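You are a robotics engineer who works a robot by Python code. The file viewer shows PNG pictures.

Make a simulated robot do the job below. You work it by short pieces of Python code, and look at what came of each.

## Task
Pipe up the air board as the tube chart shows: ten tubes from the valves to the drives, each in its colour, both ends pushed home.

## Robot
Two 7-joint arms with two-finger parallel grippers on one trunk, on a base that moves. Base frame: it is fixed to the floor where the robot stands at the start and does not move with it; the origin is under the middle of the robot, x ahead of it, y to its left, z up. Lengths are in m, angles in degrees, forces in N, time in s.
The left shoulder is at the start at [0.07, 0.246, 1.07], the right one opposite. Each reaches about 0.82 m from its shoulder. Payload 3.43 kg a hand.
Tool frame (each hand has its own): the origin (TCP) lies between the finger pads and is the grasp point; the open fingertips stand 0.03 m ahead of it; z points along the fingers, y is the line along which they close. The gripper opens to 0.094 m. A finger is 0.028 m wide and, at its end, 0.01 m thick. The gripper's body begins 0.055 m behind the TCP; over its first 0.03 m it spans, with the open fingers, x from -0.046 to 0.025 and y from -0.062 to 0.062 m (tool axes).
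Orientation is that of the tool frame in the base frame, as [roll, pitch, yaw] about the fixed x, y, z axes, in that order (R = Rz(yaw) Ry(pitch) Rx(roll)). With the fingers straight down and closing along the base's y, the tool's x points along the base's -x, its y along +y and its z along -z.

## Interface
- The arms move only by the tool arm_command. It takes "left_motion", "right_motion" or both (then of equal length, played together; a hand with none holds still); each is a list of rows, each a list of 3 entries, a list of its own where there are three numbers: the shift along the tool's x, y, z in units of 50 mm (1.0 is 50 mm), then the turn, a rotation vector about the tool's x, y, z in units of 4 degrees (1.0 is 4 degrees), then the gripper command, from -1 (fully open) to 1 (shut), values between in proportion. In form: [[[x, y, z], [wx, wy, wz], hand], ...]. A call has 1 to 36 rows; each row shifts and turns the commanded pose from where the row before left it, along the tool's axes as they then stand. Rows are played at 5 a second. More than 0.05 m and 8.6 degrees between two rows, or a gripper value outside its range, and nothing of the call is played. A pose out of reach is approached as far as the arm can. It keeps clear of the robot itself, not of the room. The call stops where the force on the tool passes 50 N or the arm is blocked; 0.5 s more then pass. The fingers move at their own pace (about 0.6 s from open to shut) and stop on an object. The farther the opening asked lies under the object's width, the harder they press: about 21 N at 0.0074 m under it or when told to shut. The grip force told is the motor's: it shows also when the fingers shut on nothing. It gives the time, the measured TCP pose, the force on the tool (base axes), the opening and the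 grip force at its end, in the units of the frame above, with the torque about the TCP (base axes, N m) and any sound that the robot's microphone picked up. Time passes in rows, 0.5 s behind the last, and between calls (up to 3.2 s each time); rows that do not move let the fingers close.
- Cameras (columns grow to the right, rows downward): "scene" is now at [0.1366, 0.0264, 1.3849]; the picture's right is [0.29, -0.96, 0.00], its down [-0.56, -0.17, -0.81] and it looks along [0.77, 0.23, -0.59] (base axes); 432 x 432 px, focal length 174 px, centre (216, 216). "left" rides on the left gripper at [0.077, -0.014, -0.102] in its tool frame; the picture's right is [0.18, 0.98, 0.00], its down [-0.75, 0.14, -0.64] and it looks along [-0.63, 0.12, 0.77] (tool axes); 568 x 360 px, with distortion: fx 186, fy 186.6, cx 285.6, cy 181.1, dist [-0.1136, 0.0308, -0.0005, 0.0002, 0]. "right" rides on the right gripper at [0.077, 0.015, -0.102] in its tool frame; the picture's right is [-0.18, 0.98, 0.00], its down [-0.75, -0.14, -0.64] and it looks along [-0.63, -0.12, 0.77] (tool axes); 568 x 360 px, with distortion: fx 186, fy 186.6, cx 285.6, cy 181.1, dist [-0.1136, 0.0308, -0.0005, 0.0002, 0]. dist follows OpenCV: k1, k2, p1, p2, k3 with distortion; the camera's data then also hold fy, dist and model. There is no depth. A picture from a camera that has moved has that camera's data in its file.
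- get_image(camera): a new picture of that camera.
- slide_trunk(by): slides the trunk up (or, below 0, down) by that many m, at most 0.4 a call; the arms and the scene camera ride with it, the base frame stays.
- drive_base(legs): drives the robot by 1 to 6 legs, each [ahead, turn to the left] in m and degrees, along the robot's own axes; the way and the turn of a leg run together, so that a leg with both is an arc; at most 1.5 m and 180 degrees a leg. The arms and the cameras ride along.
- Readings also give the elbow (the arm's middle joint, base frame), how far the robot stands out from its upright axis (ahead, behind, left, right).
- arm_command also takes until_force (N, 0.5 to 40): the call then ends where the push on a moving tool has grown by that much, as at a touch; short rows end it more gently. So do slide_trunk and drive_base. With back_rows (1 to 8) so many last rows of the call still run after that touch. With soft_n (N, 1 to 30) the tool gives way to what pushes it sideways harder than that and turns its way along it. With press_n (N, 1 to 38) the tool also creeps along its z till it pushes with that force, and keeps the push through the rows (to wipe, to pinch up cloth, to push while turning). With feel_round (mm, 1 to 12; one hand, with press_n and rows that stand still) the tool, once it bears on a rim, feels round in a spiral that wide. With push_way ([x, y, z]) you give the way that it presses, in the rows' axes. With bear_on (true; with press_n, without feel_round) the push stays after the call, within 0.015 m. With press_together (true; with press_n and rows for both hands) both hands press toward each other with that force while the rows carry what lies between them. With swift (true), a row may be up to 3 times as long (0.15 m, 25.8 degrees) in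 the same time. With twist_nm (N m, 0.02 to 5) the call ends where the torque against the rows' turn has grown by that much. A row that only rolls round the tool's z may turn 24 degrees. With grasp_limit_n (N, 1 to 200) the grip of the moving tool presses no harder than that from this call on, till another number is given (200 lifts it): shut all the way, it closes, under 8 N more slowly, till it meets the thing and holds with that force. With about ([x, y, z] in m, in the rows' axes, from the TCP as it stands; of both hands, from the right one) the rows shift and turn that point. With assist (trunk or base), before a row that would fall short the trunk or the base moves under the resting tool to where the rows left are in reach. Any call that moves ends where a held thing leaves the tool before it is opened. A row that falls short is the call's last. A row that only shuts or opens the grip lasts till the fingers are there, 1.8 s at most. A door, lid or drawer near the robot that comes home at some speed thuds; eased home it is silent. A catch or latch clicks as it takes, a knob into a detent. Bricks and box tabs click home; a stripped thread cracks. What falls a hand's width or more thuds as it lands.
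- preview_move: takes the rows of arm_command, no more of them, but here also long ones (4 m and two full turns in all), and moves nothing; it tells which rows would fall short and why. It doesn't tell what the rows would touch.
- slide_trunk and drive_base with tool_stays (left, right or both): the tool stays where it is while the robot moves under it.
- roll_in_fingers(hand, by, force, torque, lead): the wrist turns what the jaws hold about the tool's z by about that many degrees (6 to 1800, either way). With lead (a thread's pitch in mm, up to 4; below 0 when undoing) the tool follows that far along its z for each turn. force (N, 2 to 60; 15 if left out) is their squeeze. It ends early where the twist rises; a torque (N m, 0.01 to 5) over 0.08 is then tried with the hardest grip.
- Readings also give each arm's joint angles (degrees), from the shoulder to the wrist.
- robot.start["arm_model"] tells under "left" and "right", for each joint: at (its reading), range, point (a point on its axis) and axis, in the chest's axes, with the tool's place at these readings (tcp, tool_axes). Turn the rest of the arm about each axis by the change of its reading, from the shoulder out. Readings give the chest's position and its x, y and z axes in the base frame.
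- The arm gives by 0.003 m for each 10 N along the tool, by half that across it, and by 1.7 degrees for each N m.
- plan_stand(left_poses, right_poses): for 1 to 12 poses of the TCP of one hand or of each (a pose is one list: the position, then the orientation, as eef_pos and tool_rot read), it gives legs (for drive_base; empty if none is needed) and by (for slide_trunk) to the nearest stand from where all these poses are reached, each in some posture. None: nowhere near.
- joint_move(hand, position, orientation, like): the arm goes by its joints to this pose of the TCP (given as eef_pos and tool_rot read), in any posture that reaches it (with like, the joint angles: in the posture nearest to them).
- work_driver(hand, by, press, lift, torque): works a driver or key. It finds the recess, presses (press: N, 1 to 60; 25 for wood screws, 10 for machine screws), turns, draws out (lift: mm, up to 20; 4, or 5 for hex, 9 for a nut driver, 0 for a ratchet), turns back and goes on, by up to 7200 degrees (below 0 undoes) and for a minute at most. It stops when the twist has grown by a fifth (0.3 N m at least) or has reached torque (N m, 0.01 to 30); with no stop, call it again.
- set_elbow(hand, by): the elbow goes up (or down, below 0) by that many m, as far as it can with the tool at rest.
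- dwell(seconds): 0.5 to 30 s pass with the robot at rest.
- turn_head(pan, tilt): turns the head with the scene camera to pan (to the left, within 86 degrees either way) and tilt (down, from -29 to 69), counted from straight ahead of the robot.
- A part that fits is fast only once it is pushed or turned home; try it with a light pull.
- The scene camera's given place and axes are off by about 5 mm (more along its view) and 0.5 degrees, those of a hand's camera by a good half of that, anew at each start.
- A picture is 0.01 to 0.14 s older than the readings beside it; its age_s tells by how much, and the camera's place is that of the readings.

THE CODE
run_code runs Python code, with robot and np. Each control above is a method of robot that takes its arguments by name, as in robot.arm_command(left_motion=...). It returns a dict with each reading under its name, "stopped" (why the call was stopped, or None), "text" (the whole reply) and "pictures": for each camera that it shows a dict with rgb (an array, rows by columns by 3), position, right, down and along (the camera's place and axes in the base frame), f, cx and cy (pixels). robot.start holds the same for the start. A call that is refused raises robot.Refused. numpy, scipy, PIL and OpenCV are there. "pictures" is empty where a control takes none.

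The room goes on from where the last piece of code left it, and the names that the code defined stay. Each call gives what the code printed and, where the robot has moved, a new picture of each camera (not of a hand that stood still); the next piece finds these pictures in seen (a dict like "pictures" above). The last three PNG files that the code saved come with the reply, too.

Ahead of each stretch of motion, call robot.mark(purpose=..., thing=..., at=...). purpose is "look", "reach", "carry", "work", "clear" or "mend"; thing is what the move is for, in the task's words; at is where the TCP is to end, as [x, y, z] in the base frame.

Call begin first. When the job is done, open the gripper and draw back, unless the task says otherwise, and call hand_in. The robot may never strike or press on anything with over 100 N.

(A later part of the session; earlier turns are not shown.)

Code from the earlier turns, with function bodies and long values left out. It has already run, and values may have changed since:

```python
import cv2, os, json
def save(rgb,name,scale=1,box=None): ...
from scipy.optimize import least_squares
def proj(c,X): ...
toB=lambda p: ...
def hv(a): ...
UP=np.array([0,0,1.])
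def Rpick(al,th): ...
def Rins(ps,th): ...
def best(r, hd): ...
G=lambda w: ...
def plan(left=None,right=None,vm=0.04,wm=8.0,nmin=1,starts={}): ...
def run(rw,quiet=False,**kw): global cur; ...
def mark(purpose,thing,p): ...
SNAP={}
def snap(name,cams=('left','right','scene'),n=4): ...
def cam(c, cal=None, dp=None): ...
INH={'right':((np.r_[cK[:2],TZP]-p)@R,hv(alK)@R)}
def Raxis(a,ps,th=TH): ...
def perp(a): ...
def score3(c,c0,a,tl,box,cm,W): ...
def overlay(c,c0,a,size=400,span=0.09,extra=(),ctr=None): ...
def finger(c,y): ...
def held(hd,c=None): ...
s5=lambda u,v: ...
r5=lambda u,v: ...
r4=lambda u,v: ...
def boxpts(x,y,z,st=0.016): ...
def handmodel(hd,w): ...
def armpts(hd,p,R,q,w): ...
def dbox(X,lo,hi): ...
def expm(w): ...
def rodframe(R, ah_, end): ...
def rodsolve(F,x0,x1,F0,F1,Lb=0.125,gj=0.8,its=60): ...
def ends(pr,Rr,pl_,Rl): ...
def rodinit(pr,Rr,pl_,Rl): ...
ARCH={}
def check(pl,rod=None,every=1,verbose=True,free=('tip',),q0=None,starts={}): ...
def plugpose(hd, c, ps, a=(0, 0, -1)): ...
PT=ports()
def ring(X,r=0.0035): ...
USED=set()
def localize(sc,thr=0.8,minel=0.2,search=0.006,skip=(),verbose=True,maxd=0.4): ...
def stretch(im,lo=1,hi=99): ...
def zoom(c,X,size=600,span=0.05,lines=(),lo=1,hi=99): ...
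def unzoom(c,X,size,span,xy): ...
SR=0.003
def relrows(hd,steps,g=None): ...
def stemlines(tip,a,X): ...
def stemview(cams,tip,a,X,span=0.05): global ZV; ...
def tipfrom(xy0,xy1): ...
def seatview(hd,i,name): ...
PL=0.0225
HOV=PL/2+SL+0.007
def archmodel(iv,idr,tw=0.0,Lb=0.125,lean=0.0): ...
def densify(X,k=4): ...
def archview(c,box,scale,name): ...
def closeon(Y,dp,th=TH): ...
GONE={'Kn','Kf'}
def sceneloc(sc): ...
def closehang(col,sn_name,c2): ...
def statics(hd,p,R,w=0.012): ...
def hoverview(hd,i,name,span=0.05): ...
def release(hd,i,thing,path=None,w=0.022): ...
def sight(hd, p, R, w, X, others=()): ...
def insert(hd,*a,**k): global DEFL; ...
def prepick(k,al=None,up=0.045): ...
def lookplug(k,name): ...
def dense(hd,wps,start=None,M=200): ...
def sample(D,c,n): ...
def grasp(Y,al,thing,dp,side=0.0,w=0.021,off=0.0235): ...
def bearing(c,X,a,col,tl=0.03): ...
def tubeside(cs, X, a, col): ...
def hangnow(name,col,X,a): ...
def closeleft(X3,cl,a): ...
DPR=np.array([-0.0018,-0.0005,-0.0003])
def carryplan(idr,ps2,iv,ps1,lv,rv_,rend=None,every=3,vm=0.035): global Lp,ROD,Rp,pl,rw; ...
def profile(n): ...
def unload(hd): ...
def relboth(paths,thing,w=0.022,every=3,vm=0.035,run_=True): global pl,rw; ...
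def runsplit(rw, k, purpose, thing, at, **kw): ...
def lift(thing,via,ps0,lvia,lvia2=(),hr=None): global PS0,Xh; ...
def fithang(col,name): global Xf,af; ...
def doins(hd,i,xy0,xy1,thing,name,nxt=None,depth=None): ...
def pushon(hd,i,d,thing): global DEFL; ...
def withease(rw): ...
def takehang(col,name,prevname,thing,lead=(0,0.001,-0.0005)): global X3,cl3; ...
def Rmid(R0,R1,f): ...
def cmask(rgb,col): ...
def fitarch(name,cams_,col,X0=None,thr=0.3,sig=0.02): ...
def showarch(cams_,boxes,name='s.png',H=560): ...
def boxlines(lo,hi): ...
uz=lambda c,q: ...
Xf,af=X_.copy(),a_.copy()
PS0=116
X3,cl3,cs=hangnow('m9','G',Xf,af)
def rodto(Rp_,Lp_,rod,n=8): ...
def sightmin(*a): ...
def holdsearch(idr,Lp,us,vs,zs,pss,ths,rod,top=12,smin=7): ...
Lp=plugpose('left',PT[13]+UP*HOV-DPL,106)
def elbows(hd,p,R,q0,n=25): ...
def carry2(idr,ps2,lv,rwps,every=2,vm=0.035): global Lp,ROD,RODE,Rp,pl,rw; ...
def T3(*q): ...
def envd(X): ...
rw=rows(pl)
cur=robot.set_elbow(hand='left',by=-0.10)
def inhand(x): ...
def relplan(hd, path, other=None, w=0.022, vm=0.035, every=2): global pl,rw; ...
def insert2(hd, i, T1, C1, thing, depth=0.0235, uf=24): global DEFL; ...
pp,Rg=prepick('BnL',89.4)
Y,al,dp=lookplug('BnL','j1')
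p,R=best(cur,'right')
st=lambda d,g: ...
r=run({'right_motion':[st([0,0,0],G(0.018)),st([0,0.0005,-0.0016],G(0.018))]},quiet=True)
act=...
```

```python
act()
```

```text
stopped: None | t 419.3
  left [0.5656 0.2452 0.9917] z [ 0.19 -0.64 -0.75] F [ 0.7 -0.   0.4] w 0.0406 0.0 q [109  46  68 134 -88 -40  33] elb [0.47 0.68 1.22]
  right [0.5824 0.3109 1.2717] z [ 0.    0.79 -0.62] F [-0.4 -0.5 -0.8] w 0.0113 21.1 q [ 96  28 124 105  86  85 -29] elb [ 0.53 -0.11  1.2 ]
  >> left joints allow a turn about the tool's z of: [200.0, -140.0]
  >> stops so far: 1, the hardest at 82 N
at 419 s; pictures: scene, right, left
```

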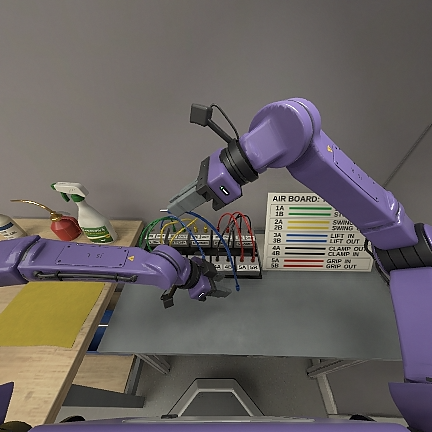

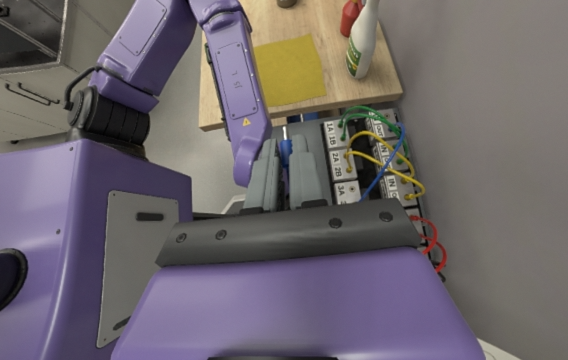

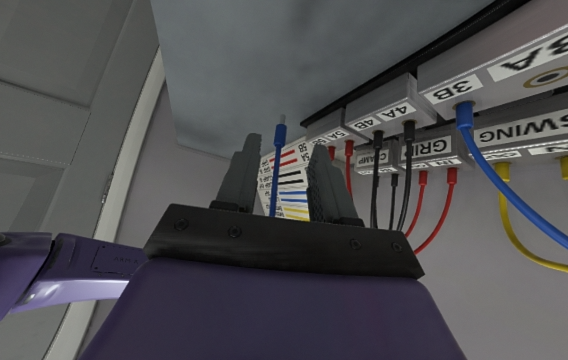

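```python
fithang('B','j2')
snA=snap('jA',n=4);cr=localize(snA['right'],maxd=0.7);cs0=sceneloc(SNAP['j1']['scene']);cl0=localize(SNAP['j2']['left'],verbose=False)
showarch([cr,cs0],[(320,80,460,270),(125,190,265,290)],H=620)
```

```text
no ports
plug [0.5804 0.1929 0.9341] score 0.92 side sd 0.0008 in tool [-0.0024 -0.0011  0.0791]
full fit [ 0.0001 -0.0003  0.0001] [-0.0096 -0.1402 -0.9901] [0.9, 0.93] vs expected [-0.0026 -0.0023  0.0013]
right dp [ 0.3 -1.1 -0.1] [-0.11 -0.03 -0.04] [('3A', 0.96, 0.0)]
no ports
at 421 s; pictures: p.png, s.png
```

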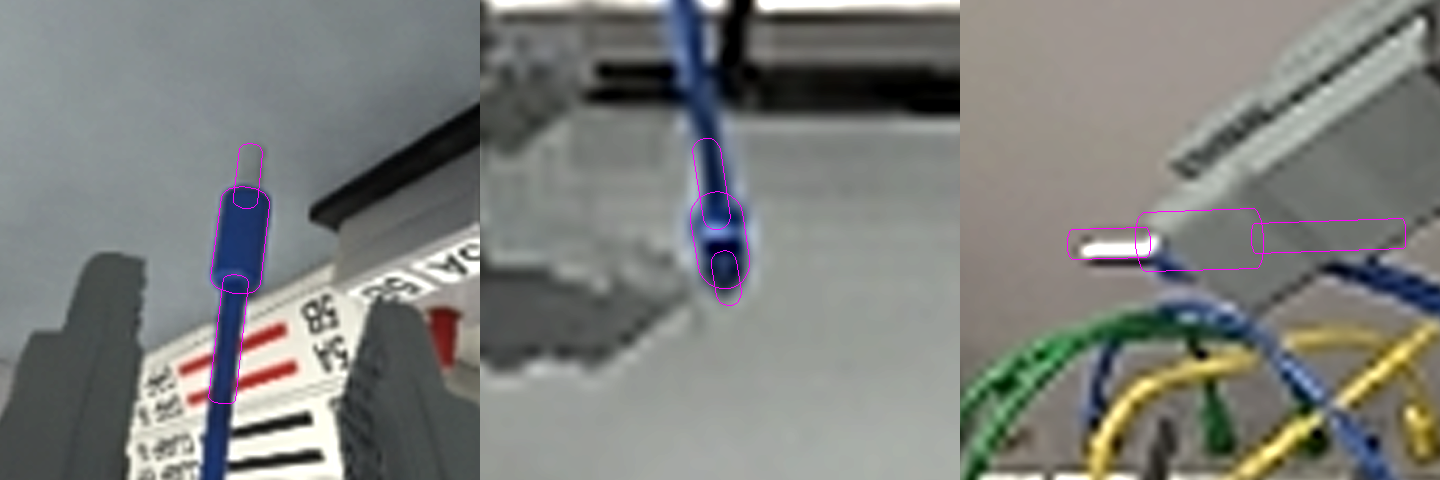

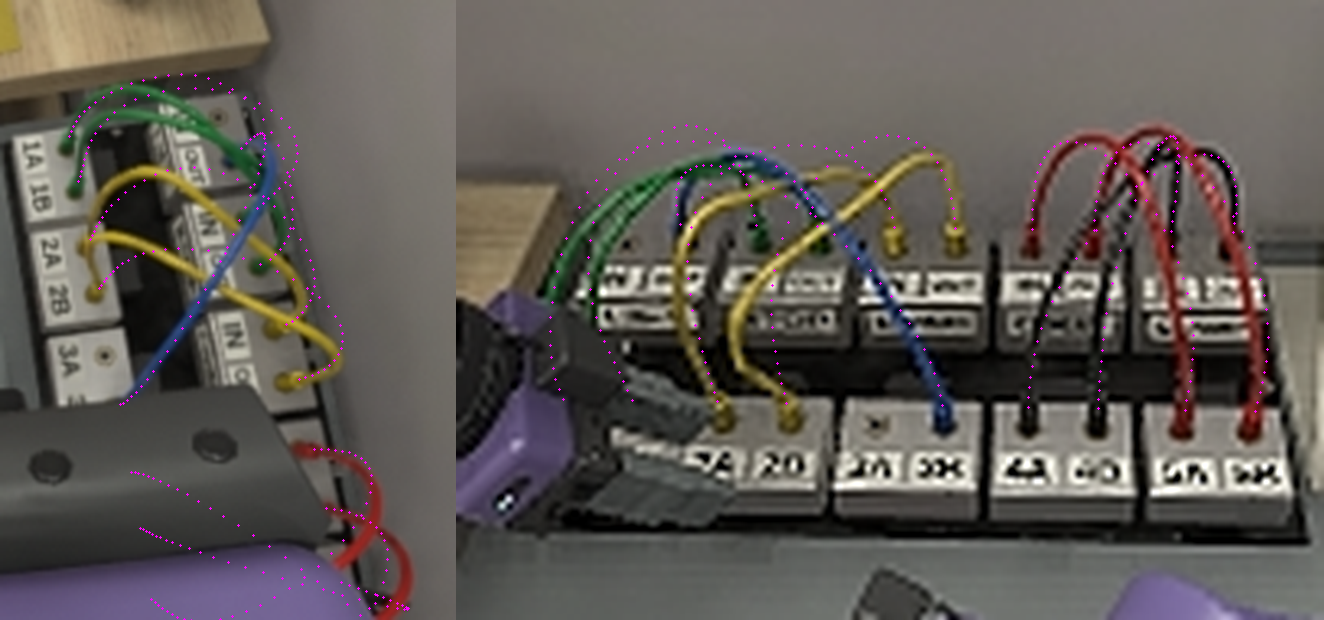

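```python
takehang('B','j3','j2',"second blue tube",lead=-0.002*Raxis(af,PS0)[:,2])
```

```text
no ports
plug [0.5802 0.1948 0.9334] score 0.85 side sd 0.0002 in tool [ 0.0011 -0.0002  0.0309]
at 422 s; pictures: scene, left, p.png
```

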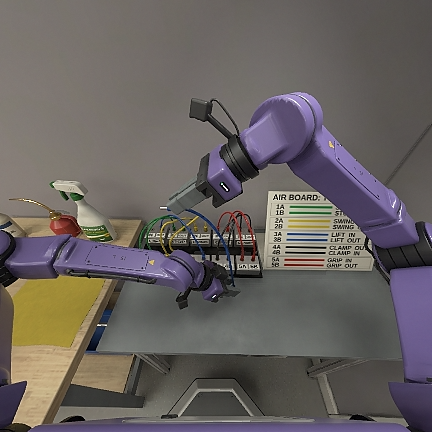

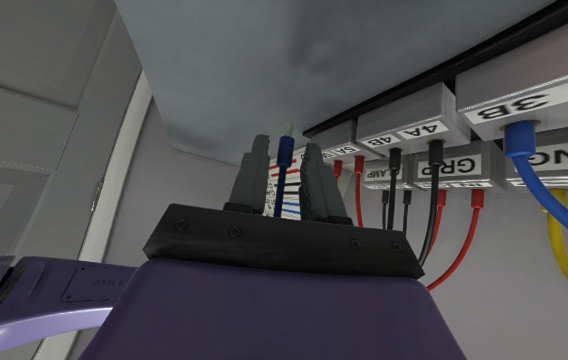

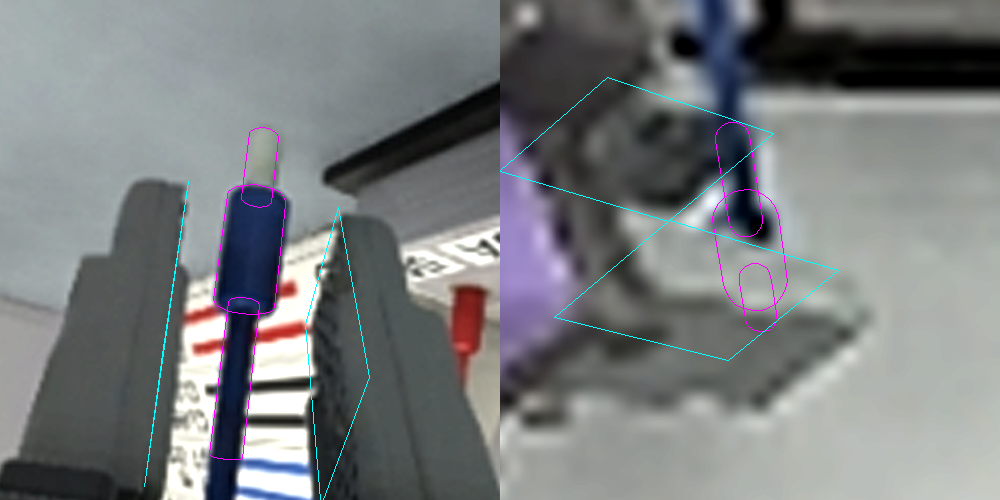

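```python
closeleft(X3+hv(110)*0.0008,cl3,af)
sn=snap('j5',('left',));c=cam(sn['left']);save(overlay(c,*held('left'),500,0.07),'p.png')
PR={'2B':[(94,290),(92,260),(95,238),(115,238),(160,256),(210,282),(260,307),(310,332),(337,357),(322,378),(290,382)],
'2A':[(88,243),(98,205),(122,178),(155,173),(190,192),(235,228),(280,265),(302,295),(295,318),(275,326)],
'1B':[(75,185),(85,140),(105,118),(150,115),(195,128),(235,150),(265,175),(262,200),(248,218)],
'1A':[(67,145),(85,108),(125,88),(165,100),(205,128),(245,160),(278,205),(282,240),(260,262)],
'3B':[(95,425),(120,400),(165,350),(205,295),(245,230),(270,180),(272,150),(255,138),(230,160)]}
PS={'2B':[(790,412),(770,385),(742,362),(735,325),(755,280),(800,243),(850,205),(900,170),(930,157),(950,180),(955,235)],
'2A':[(722,412),(700,360),(682,300),(682,245),(705,208),(760,190),(820,178),(855,175),(882,195),(893,235)],
'1B':[(632,402),(607,350),(597,300),(605,245),(640,200),(690,170),(725,160),(750,190),(760,235)],
'1A':[(565,402),(552,350),(555,300),(575,235),(620,195),(680,170),(740,168),(790,190),(822,240)],
'3B':[(944,420),(915,350),(870,275),(825,215),(780,172),(740,155),(700,165),(682,200),(682,235)]}
def polyd(q,P):
    A,B=P[:-1],P[1:];d=B-A;t=np.clip(np.einsum('nmk,mk->nm',q[:,None]-A[None],d)/(d*d).sum(1),0,1)
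    return np.linalg.norm(q[:,None]-A[None]-t[...,None]*d[None],axis=2).min(1)
def fitpoly(X0,obs):
    s=np.linspace(0,1,len(X0));env=np.sin(np.pi*s)**1.5;B=np.array([env*np.cos(k*np.pi*s) for k in range(5)]).T;l0=np.linalg.norm(np.diff(X0[::4],axis=0),axis=1)
    def f(x):
        X=X0+B@x.reshape(5,3);o=[]
        for c,P in obs: q=proj(c,X);o+=[polyd(q[2:-2:2],P)/0.7,polyd(P[1:-1],q)/0.5]
        return np.r_[np.concatenate(o),x/0.03,(np.linalg.norm(np.diff(X[::4],axis=0),axis=1)-l0)/0.002]
    return X0+B@least_squares(f,np.zeros(15),x_scale=0.005).x.reshape(5,3)
for k in PR:
    ARCH[k]=fitpoly(ARCH[k],[(cr,np.array(PR[k])/(620/190)+[320,80]-0.5),(cs0,(np.array(PS[k])-[456,0])/6.2+[125,190]-0.5)]);print(k,ARCH[k][:,2].max().round(3))
showarch([cr,cs0],[(320,80,460,270),(125,190,265,290)],H=620)
for ps in (135,140,145,150):
    print(ps,statics('left',*plugpose('left',PT[10]+UP*0.011,ps)),statics('left',*plugpose('left',PT[10]+UP*0.06,ps))[0],statics('left',*plugpose('left',PT[10]+UP*0.15,ps))[0])
for ps in (175,182,190,197):
    print('R',ps,statics('right',*plugpose('right',PT[4]+UP*0.011,ps)))
```

```text
nudge [ 0.0032 -0.      0.0004] (array([-0.0015, -0.    ,  0.03  ]), array([0.5736, 0.    , 0.8191])) 0.0112
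2B 1.031
2A 1.055
1B 1.053
1A 1.055
3B 1.039
135 (['wrist/bottle 12'], np.float64(0.0), [102.0, 54.0, 64.0, 80.0, -48.0, -52.0, -19.0]) ['wrist/bottle 9'] ['wrist/bottle 36']
140 (['wrist/bottle 22'], np.float64(0.0), [105.0, 54.0, 61.0, 83.0, -52.0, -48.0, -11.0]) ['wrist/bottle 20'] []
145 (['body/bottle 32'], np.float64(0.0), [108.0, 54.0, 56.0, 86.0, -57.0, -44.0, -3.0]) ['wrist/bottle 31'] []
150 (['body/bottle 37', 'body/1A 19'], np.float64(0.0), [112.0, 53.0, 52.0, 88.0, -62.0, -41.0, 6.0]) [] []
R 175 (['body/2B 5', 'finger/3B 17'], np.float64(0.0002), [104.0, -3.0, 66.0, 91.0, 44.0, 85.0, -98.0])
R 182 (['body/2B 10', 'finger/3B 14'], np.float64(0.0001), [105.0, 0.0, 66.0, 94.0, 43.0, 81.0, -101.0])
R 190 (['body/2B 17', 'finger/3B 11'], np.float64(0.0), [105.0, 4.0, 65.0, 97.0, 43.0, 75.0, -105.0])
R 197 (['finger/3B 9'], np.float64(0.0), [105.0, 7.0, 65.0, 99.0, 44.0, 70.0, -110.0])
at 423 s; pictures: scene, left, p.png, s.png
```

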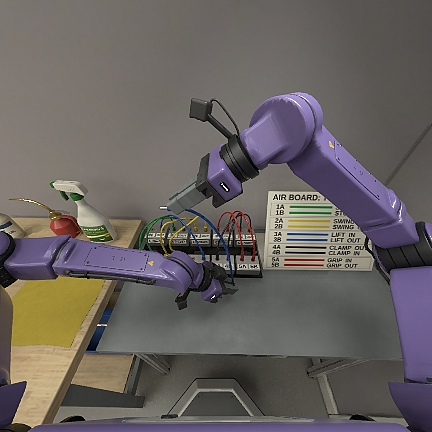

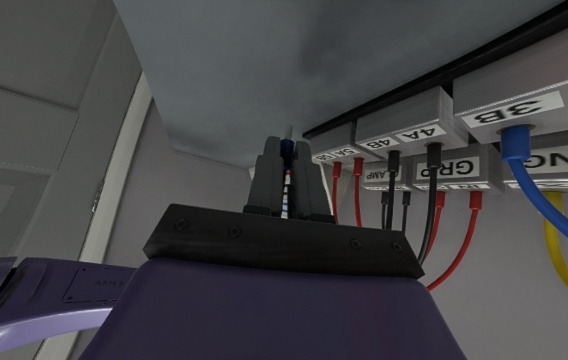

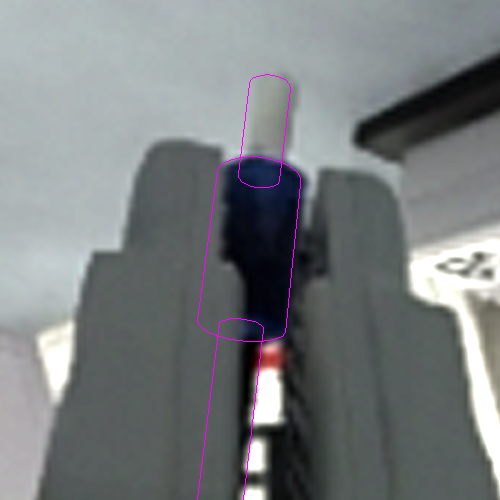

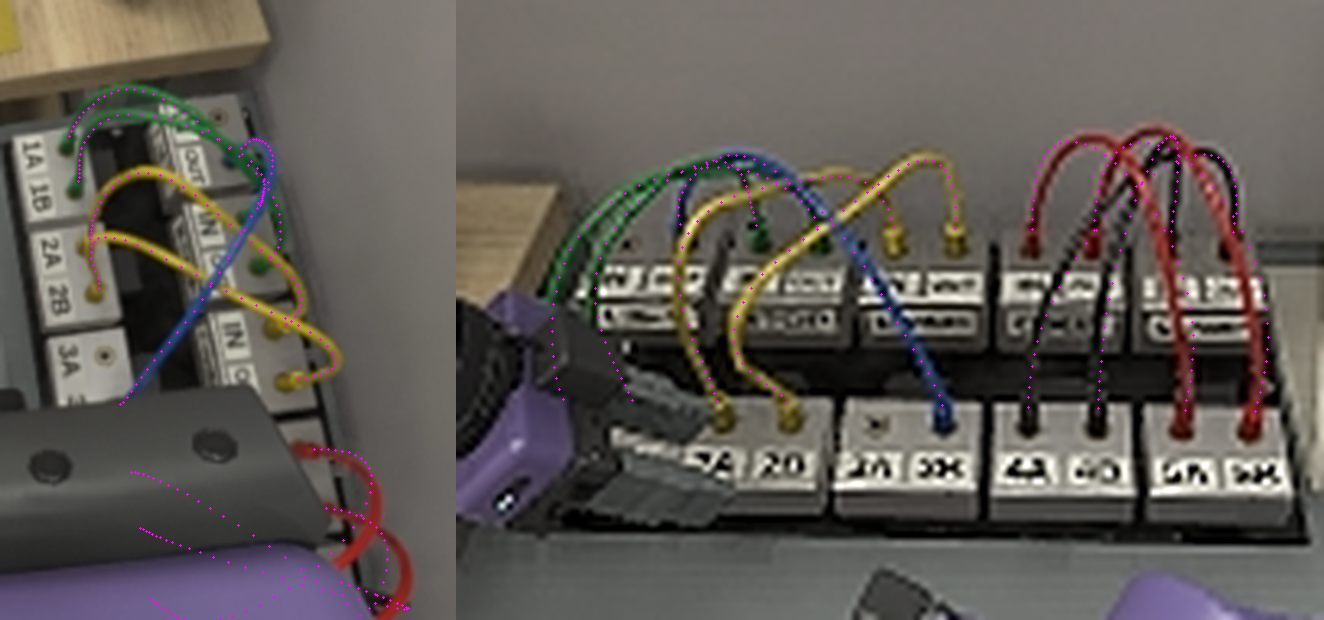

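```python
Ls=plugpose('left',PT[10]+UP*0.011,145)
res=holdsearch(10,Ls,(0.68,0.705),(0.36,0.38,0.40,0.42),(1.08,1.11,1.14),(190,200,212,225),(28,),None,smin=8)
for m,p,ps,th,s in res: print(p,ps,th,statics('right',np.array(p),Rins(ps,th))[:2],s)
```

```text
27
(0.68, 0.36, 1.08) 190 28 ([], np.float64(0.0)) ('2A:8 left:5', [364.0, 128.0], np.float64(0.4), 'az', 32)
(0.68, 0.36, 1.11) 190 28 ([], np.float64(0.0)) ('2A:11 left:4', [360.0, 116.0], np.float64(0.41), 'az', 32)
(0.68, 0.36, 1.14) 190 28 ([], np.float64(0.0)) ('1B:13 left:4', [357.0, 105.0], np.float64(0.43), 'az', 32)
(0.68, 0.38, 1.08) 190 28 ([], np.float64(0.0)) ('left:4', [355.0, 128.0], np.float64(0.39), 'az', 29)
(0.68, 0.38, 1.11) 190 28 ([], np.float64(0.0)) ('1B:13 left:3', [351.0, 116.0], np.float64(0.4), 'az', 29)
(0.68, 0.38, 1.11) 200 28 ([], np.float64(0.0)) ('2A:10 left:5', [333.0, 125.0], np.float64(0.41), 'az', 32)
(0.68, 0.38, 1.14) 200 28 ([], np.float64(0.0)) ('1B:13 left:4', [331.0, 114.0], np.float64(0.43), 'az', 32)
(0.68, 0.4, 1.08) 190 28 ([], np.float64(0.0)) ('1B:11 left:3', [345.0, 129.0], np.float64(0.38), 'az', 26)
(0.68, 0.4, 1.08) 200 28 ([], np.float64(0.0)) ('own:10 left:4', [327.0, 136.0], np.float64(0.38), 'az', 29)
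(0.68, 0.4, 1.11) 200 28 ([], np.float64(0.0)) ('1B:13 left:3', [324.0, 124.0], np.float64(0.4), 'az', 29)
(0.68, 0.4, 1.14) 212 28 ([], np.float64(0.0001)) ('own:11 2A:13 1B:14 left:4', [303.0, 119.0], np.float64(0.43), 'az', 33)
(0.68, 0.42, 1.08) 200 28 (['tip/2A 19'], np.float64(0.0)) ('own:8 1B:11 left:3', [318.0, 135.0], np.float64(0.38), 'az', 26)
(0.68, 0.42, 1.14) 225 28 ([], np.float64(0.0)) ('own:14 2A:12 1B:13 left:5', [274.0, 120.0], np.float64(0.42), 'az', 35)
(0.705, 0.36, 1.08) 212 28 ([], np.float64(0.0)) ('own:9 2A:13 left:8', [329.0, 138.0], np.float64(0.39), 'az', 42)
(0.705, 0.36, 1.11) 190 28 ([], np.float64(0.0)) ('2A:8 left:5', [365.0, 107.0], np.float64(0.4), 'az', 34)
(0.705, 0.36, 1.14) 190 28 ([], np.float64(0.0001)) ('2A:15 1B:11 left:4', [361.0, 95.0], np.float64(0.41), 'az', 34)
(0.705, 0.38, 1.08) 190 28 (['tip/2A 16'], np.float64(0.0)) ('2A:12 left:4', [359.0, 120.0], np.float64(0.37), 'az', 31)
(0.705, 0.38, 1.11) 190 28 ([], np.float64(0.0001)) ('1B:13 left:4', [355.0, 107.0], np.float64(0.39), 'az', 31)
(0.705, 0.38, 1.11) 200 28 ([], np.float64(0.0)) ('2A:8 left:5', [338.0, 116.0], np.float64(0.39), 'az', 35)
(0.705, 0.38, 1.14) 200 28 ([], np.float64(0.0001)) ('2A:14 1B:11 left:4', [335.0, 105.0], np.float64(0.41), 'az', 35)
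(0.705, 0.4, 1.08) 190 28 (['tip/2B 20', 'tip/2A 5'], np.float64(0.0001)) ('1B:12 left:3', [349.0, 120.0], np.float64(0.36), 'az', 28)
(0.705, 0.4, 1.08) 200 28 (['tip/2B 19', 'tip/2A 6'], np.float64(0.0)) ('2A:11 left:4', [332.0, 128.0], np.float64(0.37), 'az', 31)
(0.705, 0.4, 1.11) 200 28 ([], np.float64(0.0001)) ('1B:13 left:4', [329.0, 116.0], np.float64(0.39), 'az', 31)
(0.705, 0.4, 1.14) 212 28 ([], np.float64(0.0)) ('2A:13 1B:11 left:5', [308.0, 111.0], np.float64(0.41), 'az', 36)
(0.705, 0.42, 1.08) 200 28 (['tip/2A 2'], np.float64(0.0001)) ('own:14 1B:13 left:3', [322.0, 127.0], np.float64(0.36), 'az', 28)
(0.705, 0.42, 1.11) 212 28 ([], np.float64(0.0002)) ('own:9 2A:14 1B:14 left:4', [301.0, 121.0], np.float64(0.38), 'az', 33)
(0.705, 0.42, 1.14) 225 28 ([], np.float64(0.0033)) ('2A:12 1B:10 left:5', [280.0, 112.0], np.float64(0.4), 'az', 38)
at 423 s; pictures: none, as the robot has not moved
```

```python
carry2(10,145,[((0.595,0.31,0.99),112),((0.64,0.43,1.085),120),((0.745,0.515,1.118),138),((0.826,0.53,1.08),146),((0.84,0.529,0.99),145)],[((0.578,0.295,1.27),115,-25),((0.60,0.325,1.24),162,5),((0.66,0.375,1.19),194,22),((0.69,0.385,1.11),200,28)])
```

```text
0 L-R  93 wrist/tip | l  89 finger/valves ;  94 body/4B | r 161 upper/head ; 248 tip/2A | d 330 tw    0 rmin  49 l 10 body r 57 body | tube 122 4B top 1.251
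 2 L-R  78 wrist/tip | l 101 finger/valves ; 107 body/2B | r 161 upper/head ; 253 tip/2A | d 293 tw    5 rmin  68 l 28 body r 49 body | tube 123 4A top 1.250
 4 L-R  77 wrist/tip | l 110 wrist/chest ;  86 body/2B | r 150 upper/head ; 256 tip/2A | d 252 tw   19 rmin  65 l 41 body r 50 body | tube 126 3B top 1.252
 6 L-R  95 wrist/tip | l 123 wrist/chest ;  87 finger/2B | r 133 upper/head ; 256 tip/2A | d 221 tw   49 rmin  56 l 47 body r 51 body | tube 104 2B top 1.255
 8 L-R  98 body/tip | l 150 wrist/chest ;  81 tip/2B | r 115 upper/head ; 248 tip/2A | d 198 tw  104 rmin  52 l 51 body r 48 body | tube  93 2B top 1.257
10 L-R 111 body/tip | l 167 upper/head ;  75 tip/1B | r  98 upper/head ; 235 tip/2A | d 202 tw  165 rmin  58 l 46 body r 42 body | tube  86 2A top 1.264
12 L-R 131 body/body | l 129 body/bottle ;  71 tip/1A | r  82 upper/head ; 218 tip/2A | d 227 tw  182 rmin  71 l 39 body r 37 body | tube  78 1A top 1.271
14 L-R 140 wrist/body | l  81 body/bottle ;  69 tip/1A | r  75 upper/head ; 196 tip/2A | d 252 tw  160 rmin  71 l 27 body r 41 body | tube  85 1A top 1.265
16 L-R 116 wrist/body | l  52 body/bottle ;  82 finger/1A | r  74 upper/head ; 162 tip/2A | d 264 tw  130 rmin  61 l 14 body r 48 body | tube 103 1A top 1.245
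18 L-R 100 wrist/body | l  38 wrist/bottle ;  53 body/1A | r  83 upper/head ; 121 tip/2A | d 257 tw  116 rmin  53 l 16 body r 53 body | tube  74 3B top 1.215
20 L-R  92 wrist/body | l  30 wrist/bottle ;  31 tip/3B | r 102 upper/head ;  61 tip/2A | d 242 tw  114 rmin  55 l 19 body r 52 body | tube  45 3B top 1.164
22 L-R  90 wrist/body | l  30 wrist/bottle ;  24 tip/3B | r 108 upper/head ;  42 tip/2A | d 238 tw  114 rmin  55 l 19 body r 52 body | tube  38 3B top 1.146
{'left': array([106.,  56.,  63.,  86., -59., -50.,   0.]), 'right': array([ 114.,    1.,   86.,   82.,   62.,   92., -143.])}
left stem to arches [131 130 127 126 122 122 106  90  82  81  71  59  54  54  64  80  96  77  60  48  43  43  44]
right sees drive: ('2A:11 left:4', [333.0, 121.0], np.float64(0.4), 'az', 32)
22 rows; every row is in reach
at 423 s; pictures: scene
```

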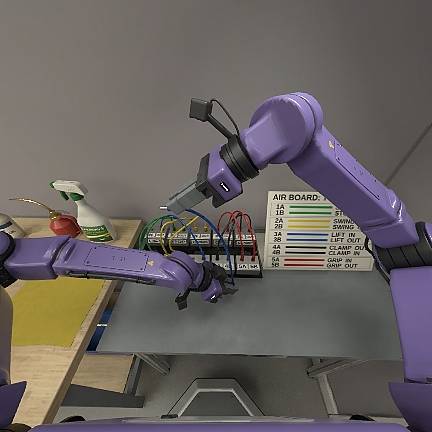

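```python
carry2(10,145,[((0.595,0.31,0.99),112),((0.64,0.43,1.085),120),((0.74,0.51,1.112),138),((0.826,0.528,1.07),146),((0.84,0.529,0.99),145)],[((0.58,0.30,1.27),115,-25),((0.615,0.345,1.235),162,5),((0.68,0.39,1.18),194,22),((0.692,0.388,1.108),200,28)],every=4,vm=0.03)
r=robot.preview_move(**rw);assert 'every row is in reach' in r['text']
mark("carry","second blue tube to LIFT IN",Lp[0])
r=run(rw)
sn=hoverview('left',10,'j6',span=0.06)
```

```text
0 L-R  93 wrist/tip | l  89 finger/valves ;  94 body/4B | r 161 upper/head ; 248 tip/2A | d 330 tw    0 rmin  49 l 10 body r 57 body | tube 122 4B top 1.251
 4 L-R  75 wrist/tip | l 108 wrist/chest ;  88 body/2B | r 151 upper/head ; 253 tip/2A | d 259 tw   14 rmin  67 l 39 body r 49 body | tube 127 3B top 1.251
 8 L-R  93 body/tip | l 137 wrist/chest ;  80 tip/2B | r 118 upper/head ; 247 tip/2A | d 201 tw   73 rmin  53 l 51 body r 48 body | tube  94 2B top 1.256
12 L-R 103 body/tip | l 161 body/bottle ;  68 tip/1B | r  81 upper/head ; 213 tip/2A | d 193 tw  174 rmin  61 l 44 body r 39 body | tube  80 1B top 1.267
16 L-R 109 wrist/body | l  75 body/bottle ;  62 tip/1A | r  61 upper/head ; 166 tip/2A | d 224 tw  155 rmin  86 l 28 body r 37 body | tube  81 1A top 1.267
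20 L-R  81 wrist/body | l  35 wrist/bottle ;  48 body/1A | r  81 upper/head ;  97 tip/2A | d 232 tw  117 rmin  66 l 20 body r 48 body | tube  69 3B top 1.210
24 L-R  87 wrist/body | l  30 wrist/bottle ;  24 tip/3B | r 106 upper/head ;  38 tip/2A | d 234 tw  114 rmin  57 l 19 body r 52 body | tube  38 3B top 1.146
{'left': array([106.,  56.,  64.,  86., -59., -50.,   0.]), 'right': array([ 114.,    0.,   85.,   81.,   63.,   91., -143.])}
left stem to arches [131 130 128 125 124 121 118 101  88  82  81  72  60  50  47  52  64  82  85  70  56  46  42  43  44]
right sees drive: ('2A:12 left:4', [332.0, 121.0], np.float64(0.4), 'az', 32)
24 rows; every row is in reach
stopped: None | t 428.7
  left [0.8275 0.5403 0.9658] z [ 0.47 -0.33 -0.82] F [ 0.1 -0.2 -0.6] w 0.0111 21.1 q [106  56  64  86 -60 -51   0] elb [0.43 0.72 1.18]
  right [0.6947 0.3897 1.1068] z [ 0.44  0.16 -0.88] F [-0.  -0.9 -0.5] w 0.0113 21.1 q [ 115    0   84   80   64   90 -143] elb [0.53 0.03 1.27]
  >> left joints allow a turn about the tool's z of: [180.0, -250.0]
  >> right joints allow a turn about the tool's z of: [360.0, -30.0]
  >> stops so far: 1, the hardest at 82 N
left dp [-0.9 -1.4 -0.2] [-0.02  0.01 -0.01] [('LIFT IN', 0.9, 0.0)]
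right dp [ 0.1 -1.1 -0.3] [-0.12  0.03  0.08] [('3A', 0.97, 0.0), ('LIFT IN', 0.82, 0.0)]
model tip [-0.001   0.0001  0.0056]
Traceback (most recent call last):
  File "code67", line 8, in hoverview
    stemview([c0,c1],tip,h_[1],X,span);return sn
    ~~~~~~~~^^^^^^^^^^^^^^^^^^^^^^^^^^
  File "code52", line 16, in stemview
    save(np.vstack([np.hstack([zoom(c,tip,500,span,l) for c in cams]) for l in ([],stemlines(tip,a,X))]),'p.png')
                                                                                   ~~~~~~~~~^^^^^^^^^
  File "code52", line 12, in stemlines
    return [(np.array([tip,tip-a*0.06]),(255,0,255)),(rg(tip-a*0.003,SR),(255,0,255)),(rg(tip-a*SL,PR),(255,0,255)),(ring(X),(255,255,0))]
                                                                                       ~~^^^^^^^^^^^^^
  File "code52", line 11, in <lambda>
    e1,e2=perp(a);t=np.linspace(0,2*np.pi,24);rg=lambda c0,r_:c0+r_*(np.outer(np.cos(t),e1)+np.outer(np.sin(t),e2))
                                                                 ~~^^~~~~~~~~~~~~~~~~~~~~~~~~~~~~~~~~~~~~~~~~~~~~~~
TypeError: unsupported operand type(s) for *: 'dict' and 'float'
at 429 s; pictures: scene, right, left
```

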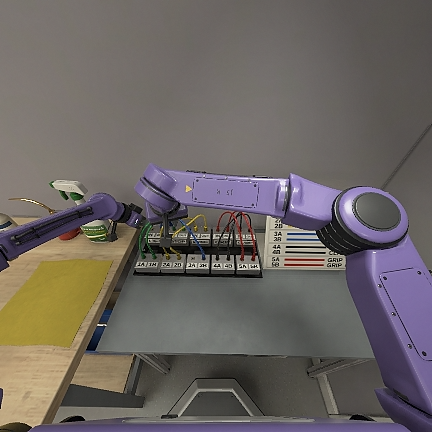

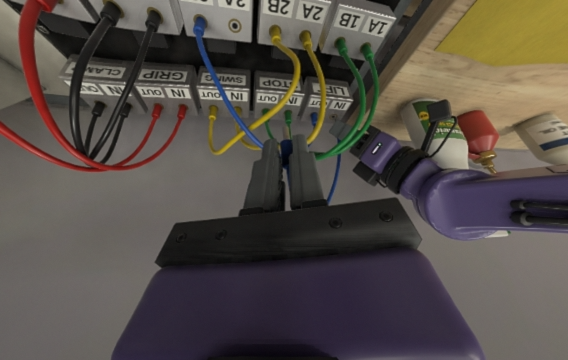

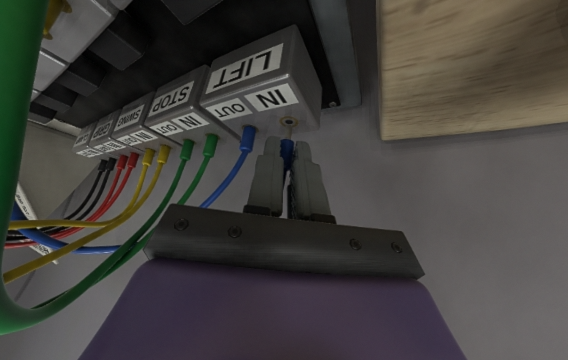

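```python
PRpoly,PSpoly=PR,PS;PR=0.006
import types
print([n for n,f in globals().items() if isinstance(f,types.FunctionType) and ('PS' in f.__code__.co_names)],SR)
sn=hoverview('left',10,'j6',span=0.06)
```

```text
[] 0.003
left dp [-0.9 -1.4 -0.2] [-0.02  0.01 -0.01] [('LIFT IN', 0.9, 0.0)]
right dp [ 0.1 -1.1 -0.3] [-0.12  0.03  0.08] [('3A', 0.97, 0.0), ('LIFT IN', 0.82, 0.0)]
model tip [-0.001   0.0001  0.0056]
at 429 s; pictures: p.png
```

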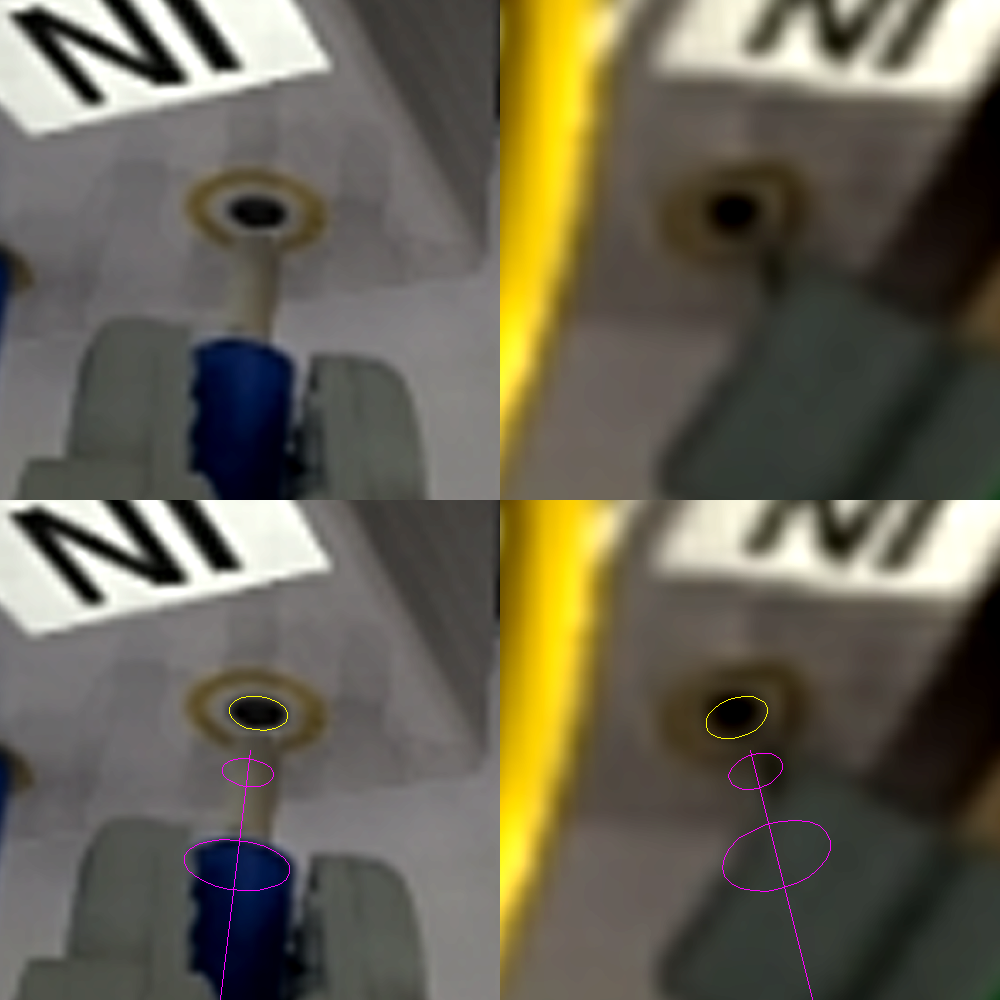

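```python
sn=hoverview('left',10,'j7',span=0.06);c0,c1=ZV[0];t0=ZV[1]
c1b=dict(c1);c1b['rgb']=np.mean([robot.get_image(camera='right')['pictures']['right']['rgb'] for _ in range(16)],axis=0).astype(np.float32)
uv=proj(c1,t0);hw=0.035/2/np.linalg.norm(t0-c1['position'])*c1['f'];k=700/(2*hw)
im=cv2.warpAffine(c1b['rgb'],np.array([[k,0,350-k*uv[0]],[0,k,350-k*uv[1]]]),(700,700),flags=cv2.INTER_LANCZOS4)
lo,hi=np.percentile(im,2),np.percentile(im,92);im=(np.clip((im-lo)/(hi-lo),0,1)*255).astype(np.uint8)
im2=im.copy();h_=held('left',c0)
for pts,colr in stemlines(t0,h_[1],PT[10]): cv2.polylines(im2,[np.round((proj(c1,pts)-uv)*k+350).astype(np.int32)],False,colr,1)
save(np.hstack([im,im2]),'p.png');print(k,hw)
```

```text
left dp [-0.9 -1.4 -0.2] [-0.02  0.01 -0.01] [('LIFT IN', 0.89, 0.0)]
right dp [ 0.1 -1.1 -0.3] [-0.12  0.03  0.08] [('3A', 0.97, 0.0), ('LIFT IN', 0.82, 0.0)]
model tip [-0.001   0.0001  0.0056]
42.75945499615769 8.185324158866162
at 429 s; pictures: p.png
```

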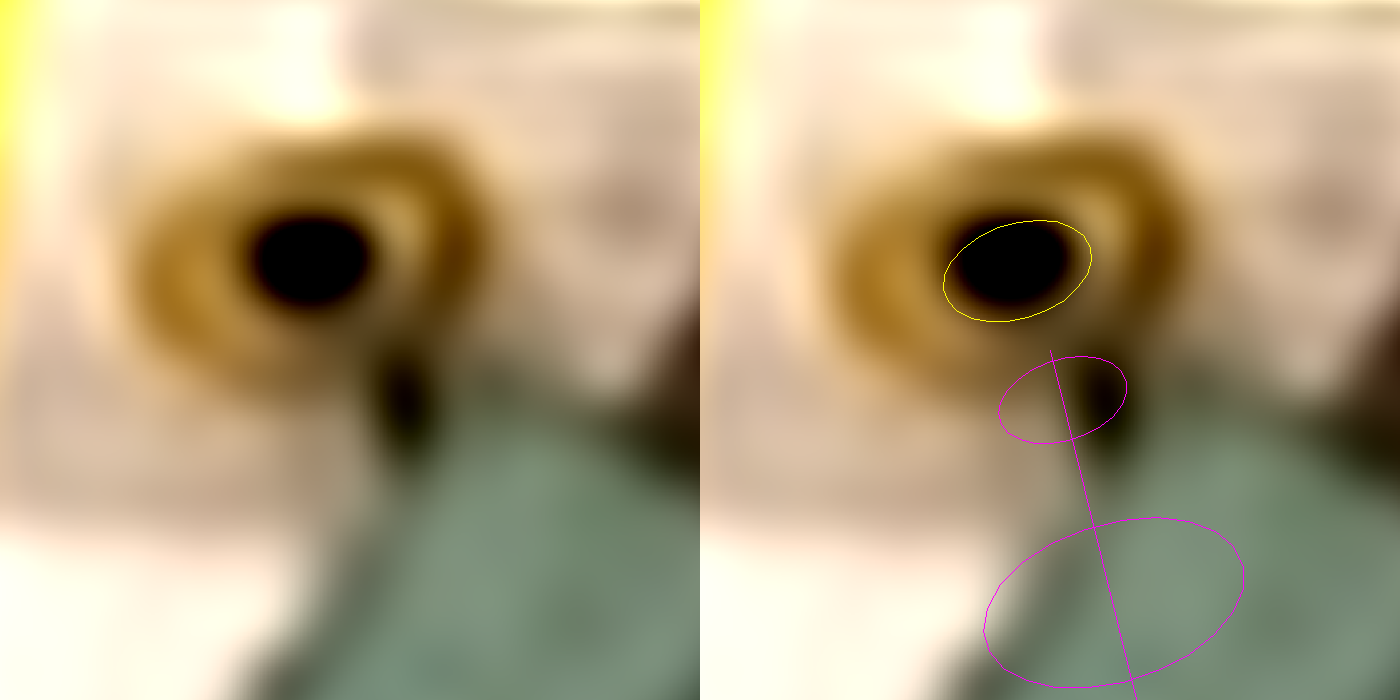

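```python
T1,e=tipfrom((258,243),(756,245));print(T1-PT[10],e,(T1-c0['tcp'])@c0['Rt'],(t0-c0['tcp'])@c0['Rt'])
s_=((T1-t0)@hv(145))*hv(145);C1=T1-s_+UP*0.026;print('shift',s_)
assert np.abs(T1-t0).max()<0.003
ok=insert2('left',10,T1,C1,"blue plug into LIFT IN",depth=0.024)
if ok: unload('left');USED.add(10)
seatview('left',10,'j8');print(ok)
```

```text
[-0.001   0.001   0.0048] [array([-0., -0.]), array([0., 0.])] [0.0144 0.0008 0.0519] [ 0.0136 -0.      0.0515]
shift [-0.0004  0.0003  0.    ]
moved [ 0.0017 -0.0014 -0.0207] depth 0.0159 F [2.9 0.9 9.1] ['heard: snap'] None z 0.035061160218736065
unloaded to 3.6 None [ 0.0002 -0.0004  0.    ]
no ports
True
at 435 s; pictures: scene, left, p.png
```

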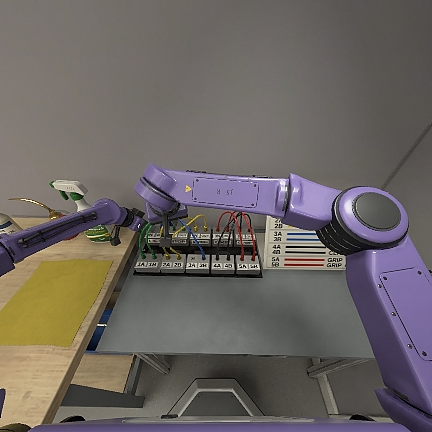

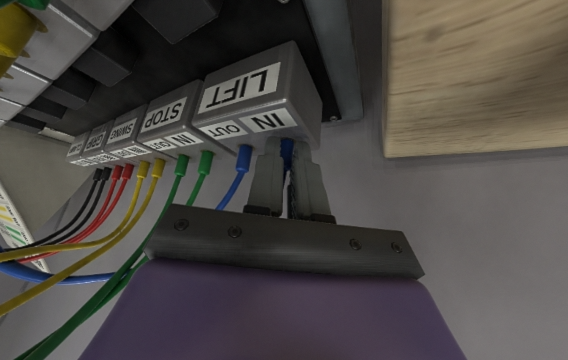

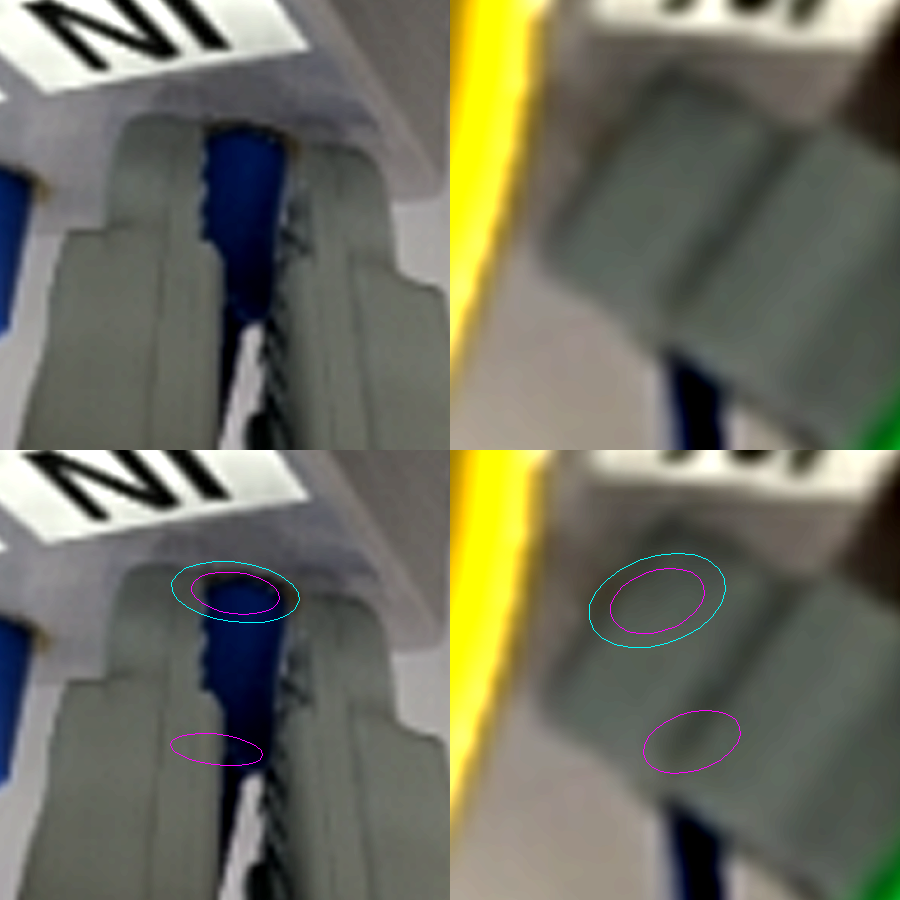

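```python
c=cam(SNAP['j8']['left'],None,SNAP['j7']['left']['dp']);ims=[]
for i in (10,11,12):
    X=PT[i];ln=[(ring(X,0.006),(255,0,255)),(ring(X+UP*PL,0.006),(255,0,255)),(ring(X,0.0087),(0,255,255))]
    ims+=[np.vstack([zoom(c,X+UP*0.012,420,0.05,l) for l in ([],ln)])]
save(np.hstack(ims),'p.png')
o=rodto(best(cur,'right'),best(cur,'left'),RODE,2);print(o[:4]);ARCH['3A']=o[4]
Rp=plugpose('right',PT[4]+UP*HOV-DPR,192)
for p,ps in [((0.625,0.47,0.985),114),((0.63,0.47,0.99),120),((0.635,0.48,0.99),110),((0.62,0.47,0.985),125)]:
    A_=ARCH.pop('3A');print(p,ps,statics('left',np.array(p),Rins(ps,38),0.04)[0],sight('left',np.array(p),Rins(ps,38),0.04,PT[4]+UP*0.012,[('right',*Rp)]));ARCH['3A']=A_
p,R=best(cur,'left')
relplan('left',[(p+hv(147)*0.018+UP*0.013,Rins(147,33),G(0.022)),((0.803,0.556,1.0),Rins(148,29),G(0.026)),((0.785,0.56,1.08),Rins(147,27),G(0.032)),((0.72,0.56,1.11),Rins(138,29),G(0.036)),((0.64,0.54,1.07),Rins(124,34),G(0.04)),((0.622,0.475,0.987),Rins(116,38),G(0.04))],every=1)
```

```text
({'left': 19, 'right': 54}, '3B', 36, 'top 1.138 tw 112 rmin 48 d 246 e 0.0000')
(0.625, 0.47, 0.985) 114 [] ('own:14 right:9', [294.0, 150.0], np.float64(0.3), 'az', -58)
(0.63, 0.47, 0.99) 120 [] ('own:14 right:9', [281.0, 145.0], np.float64(0.3), 'az', -56)
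(0.635, 0.48, 0.99) 110 [] ('right:10', [292.0, 148.0], np.float64(0.31), 'az', -62)
(0.62, 0.47, 0.985) 125 [] ('own:12 right:8', [277.0, 148.0], np.float64(0.3), 'az', -52)
 0 L-R  93 wrist/body | l  29 finger/drives ;   8 tip/3A
 1 L-R  89 wrist/body | l  31 body/bottle ;  12 tip/3A
 2 L-R  83 wrist/body | l  34 wrist/bottle ;  22 tip/3A
 3 L-R  84 wrist/body | l  37 wrist/bottle ;  30 tip/3A
 4 L-R  92 wrist/body | l  41 body/bottle ;  38 tip/3A
 5 L-R  95 body/body | l  44 body/bottle ;  49 tip/3A
 6 L-R  80 body/body | l  55 body/bottle ;  55 tip/1A
 7 L-R  69 body/body | l  72 body/bottle ;  59 tip/1A
 8 L-R  73 body/body | l  93 body/bottle ;  68 tip/1A
 9 L-R  82 body/body | l 117 body/bottle ;  71 tip/1A
10 L-R  87 body/body | l 139 body/bottle ;  65 tip/1A
11 L-R  87 body/body | l 136 tip/bench ;  53 tip/1B
12 L-R  88 body/body | l 123 finger/valves ;  42 tip/1B
13 L-R  91 body/body | l 103 finger/valves ;  41 tip/1B
14 L-R  92 body/body | l  92 finger/valves ;  41 finger/1B
15 L-R  93 body/body | l  88 finger/valves ;  40 finger/1B
17 rows; every row is in reach
at 438 s; pictures: scene, p.png
```

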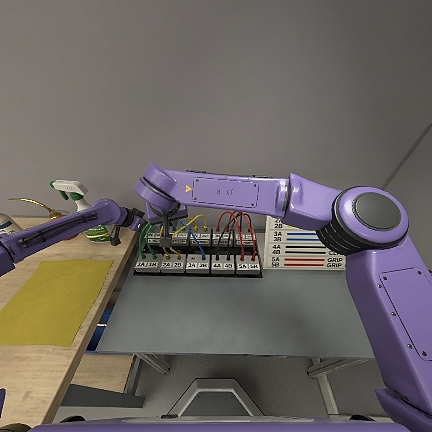

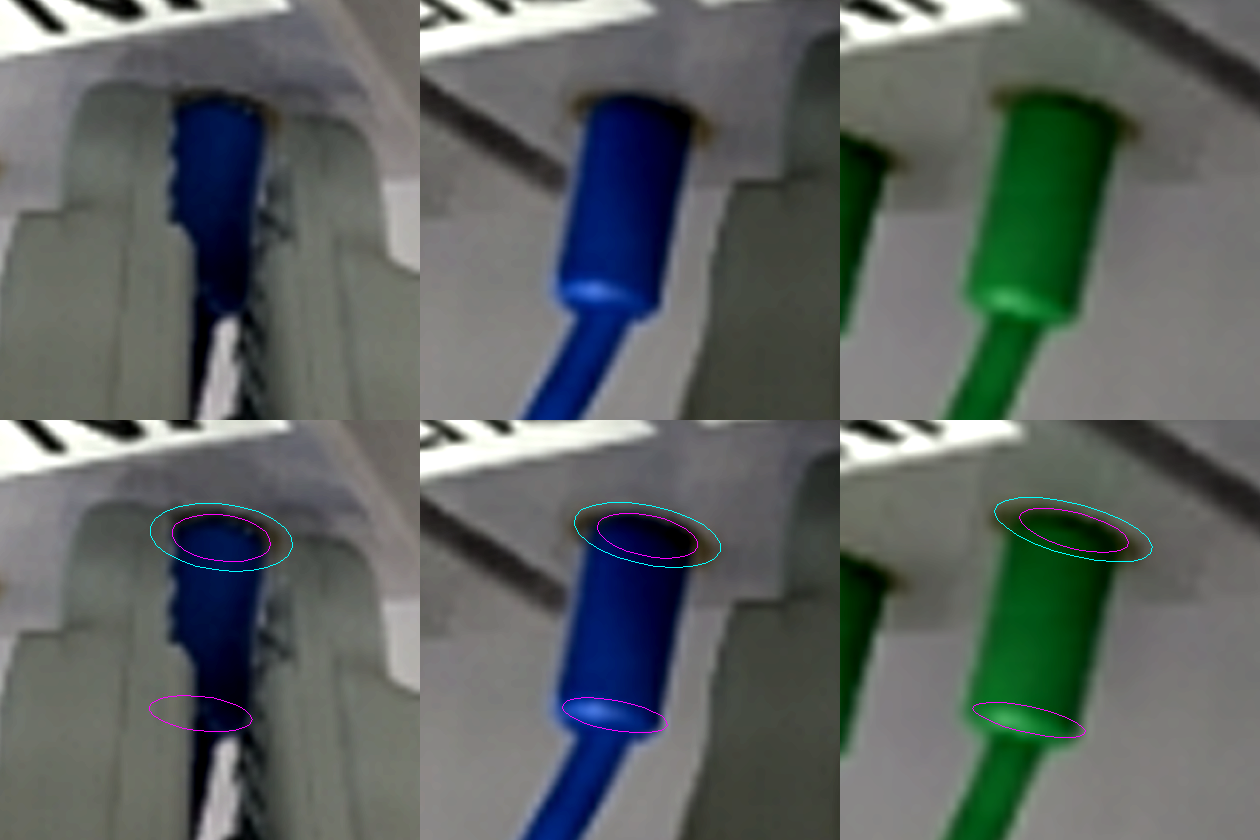

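```python
mark("clear","blue plug at LIFT IN",(0.622,0.475,0.987))
r=run(withease(rw))
ARCH.pop('3A')
Rp=plugpose('right',PT[4]+UP*(HOV+0.001)-DPR,192)
pl=plan(right=[((0.692,0.35,1.03),Rins(194,32),None),((0.692,0.338,0.98),Rins(192,35),None),(*Rp,None)],vm=0.012,wm=3);check(pl,None,2)
```

```text
stopped: None | t 443.2
  left [0.6229 0.4751 0.9863] z [ 0.26 -0.55 -0.79] F [ 0.3 -1.1 -0.4] w 0.0403 0.1 q [120  84  56 128 -56 -60 -13] elb [0.3  0.78 1.17]
  right [0.6946 0.3892 1.107 ] z [ 0.44  0.16 -0.88] F [-0.3  0.6  0.1] w 0.0113 20.9 q [ 115    0   84   80   64   90 -143] elb [0.53 0.04 1.27]
  >> left joints allow a turn about the tool's z of: [160.0, -180.0]
  >> stops so far: 1, the hardest at 82 N
 0 L-R  92 body/finger | r 104 upper/head ;  36 tip/2A
 2 L-R  88 body/body | r 111 upper/head ;  29 tip/2A
 4 L-R  83 body/body | r 118 upper/head ;  22 tip/2B
 6 L-R  78 body/body | r 125 upper/head ;   8 tip/2B
 8 L-R  78 body/body | r 131 upper/head ;  16 tip/2B
10 L-R  80 body/body | r 110 finger/valves ;  10 tip/3B
12 L-R  78 tip/body | r  88 finger/valves ;   5 tip/3B
14 L-R  67 tip/body | r  65 finger/valves ;   9 tip/3B
16 L-R  63 tip/body | r  50 finger/valves ;   7 finger/3B
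17 L-R  62 tip/body | r  49 finger/valves ;   7 finger/3B
at 443 s; pictures: scene, left
```

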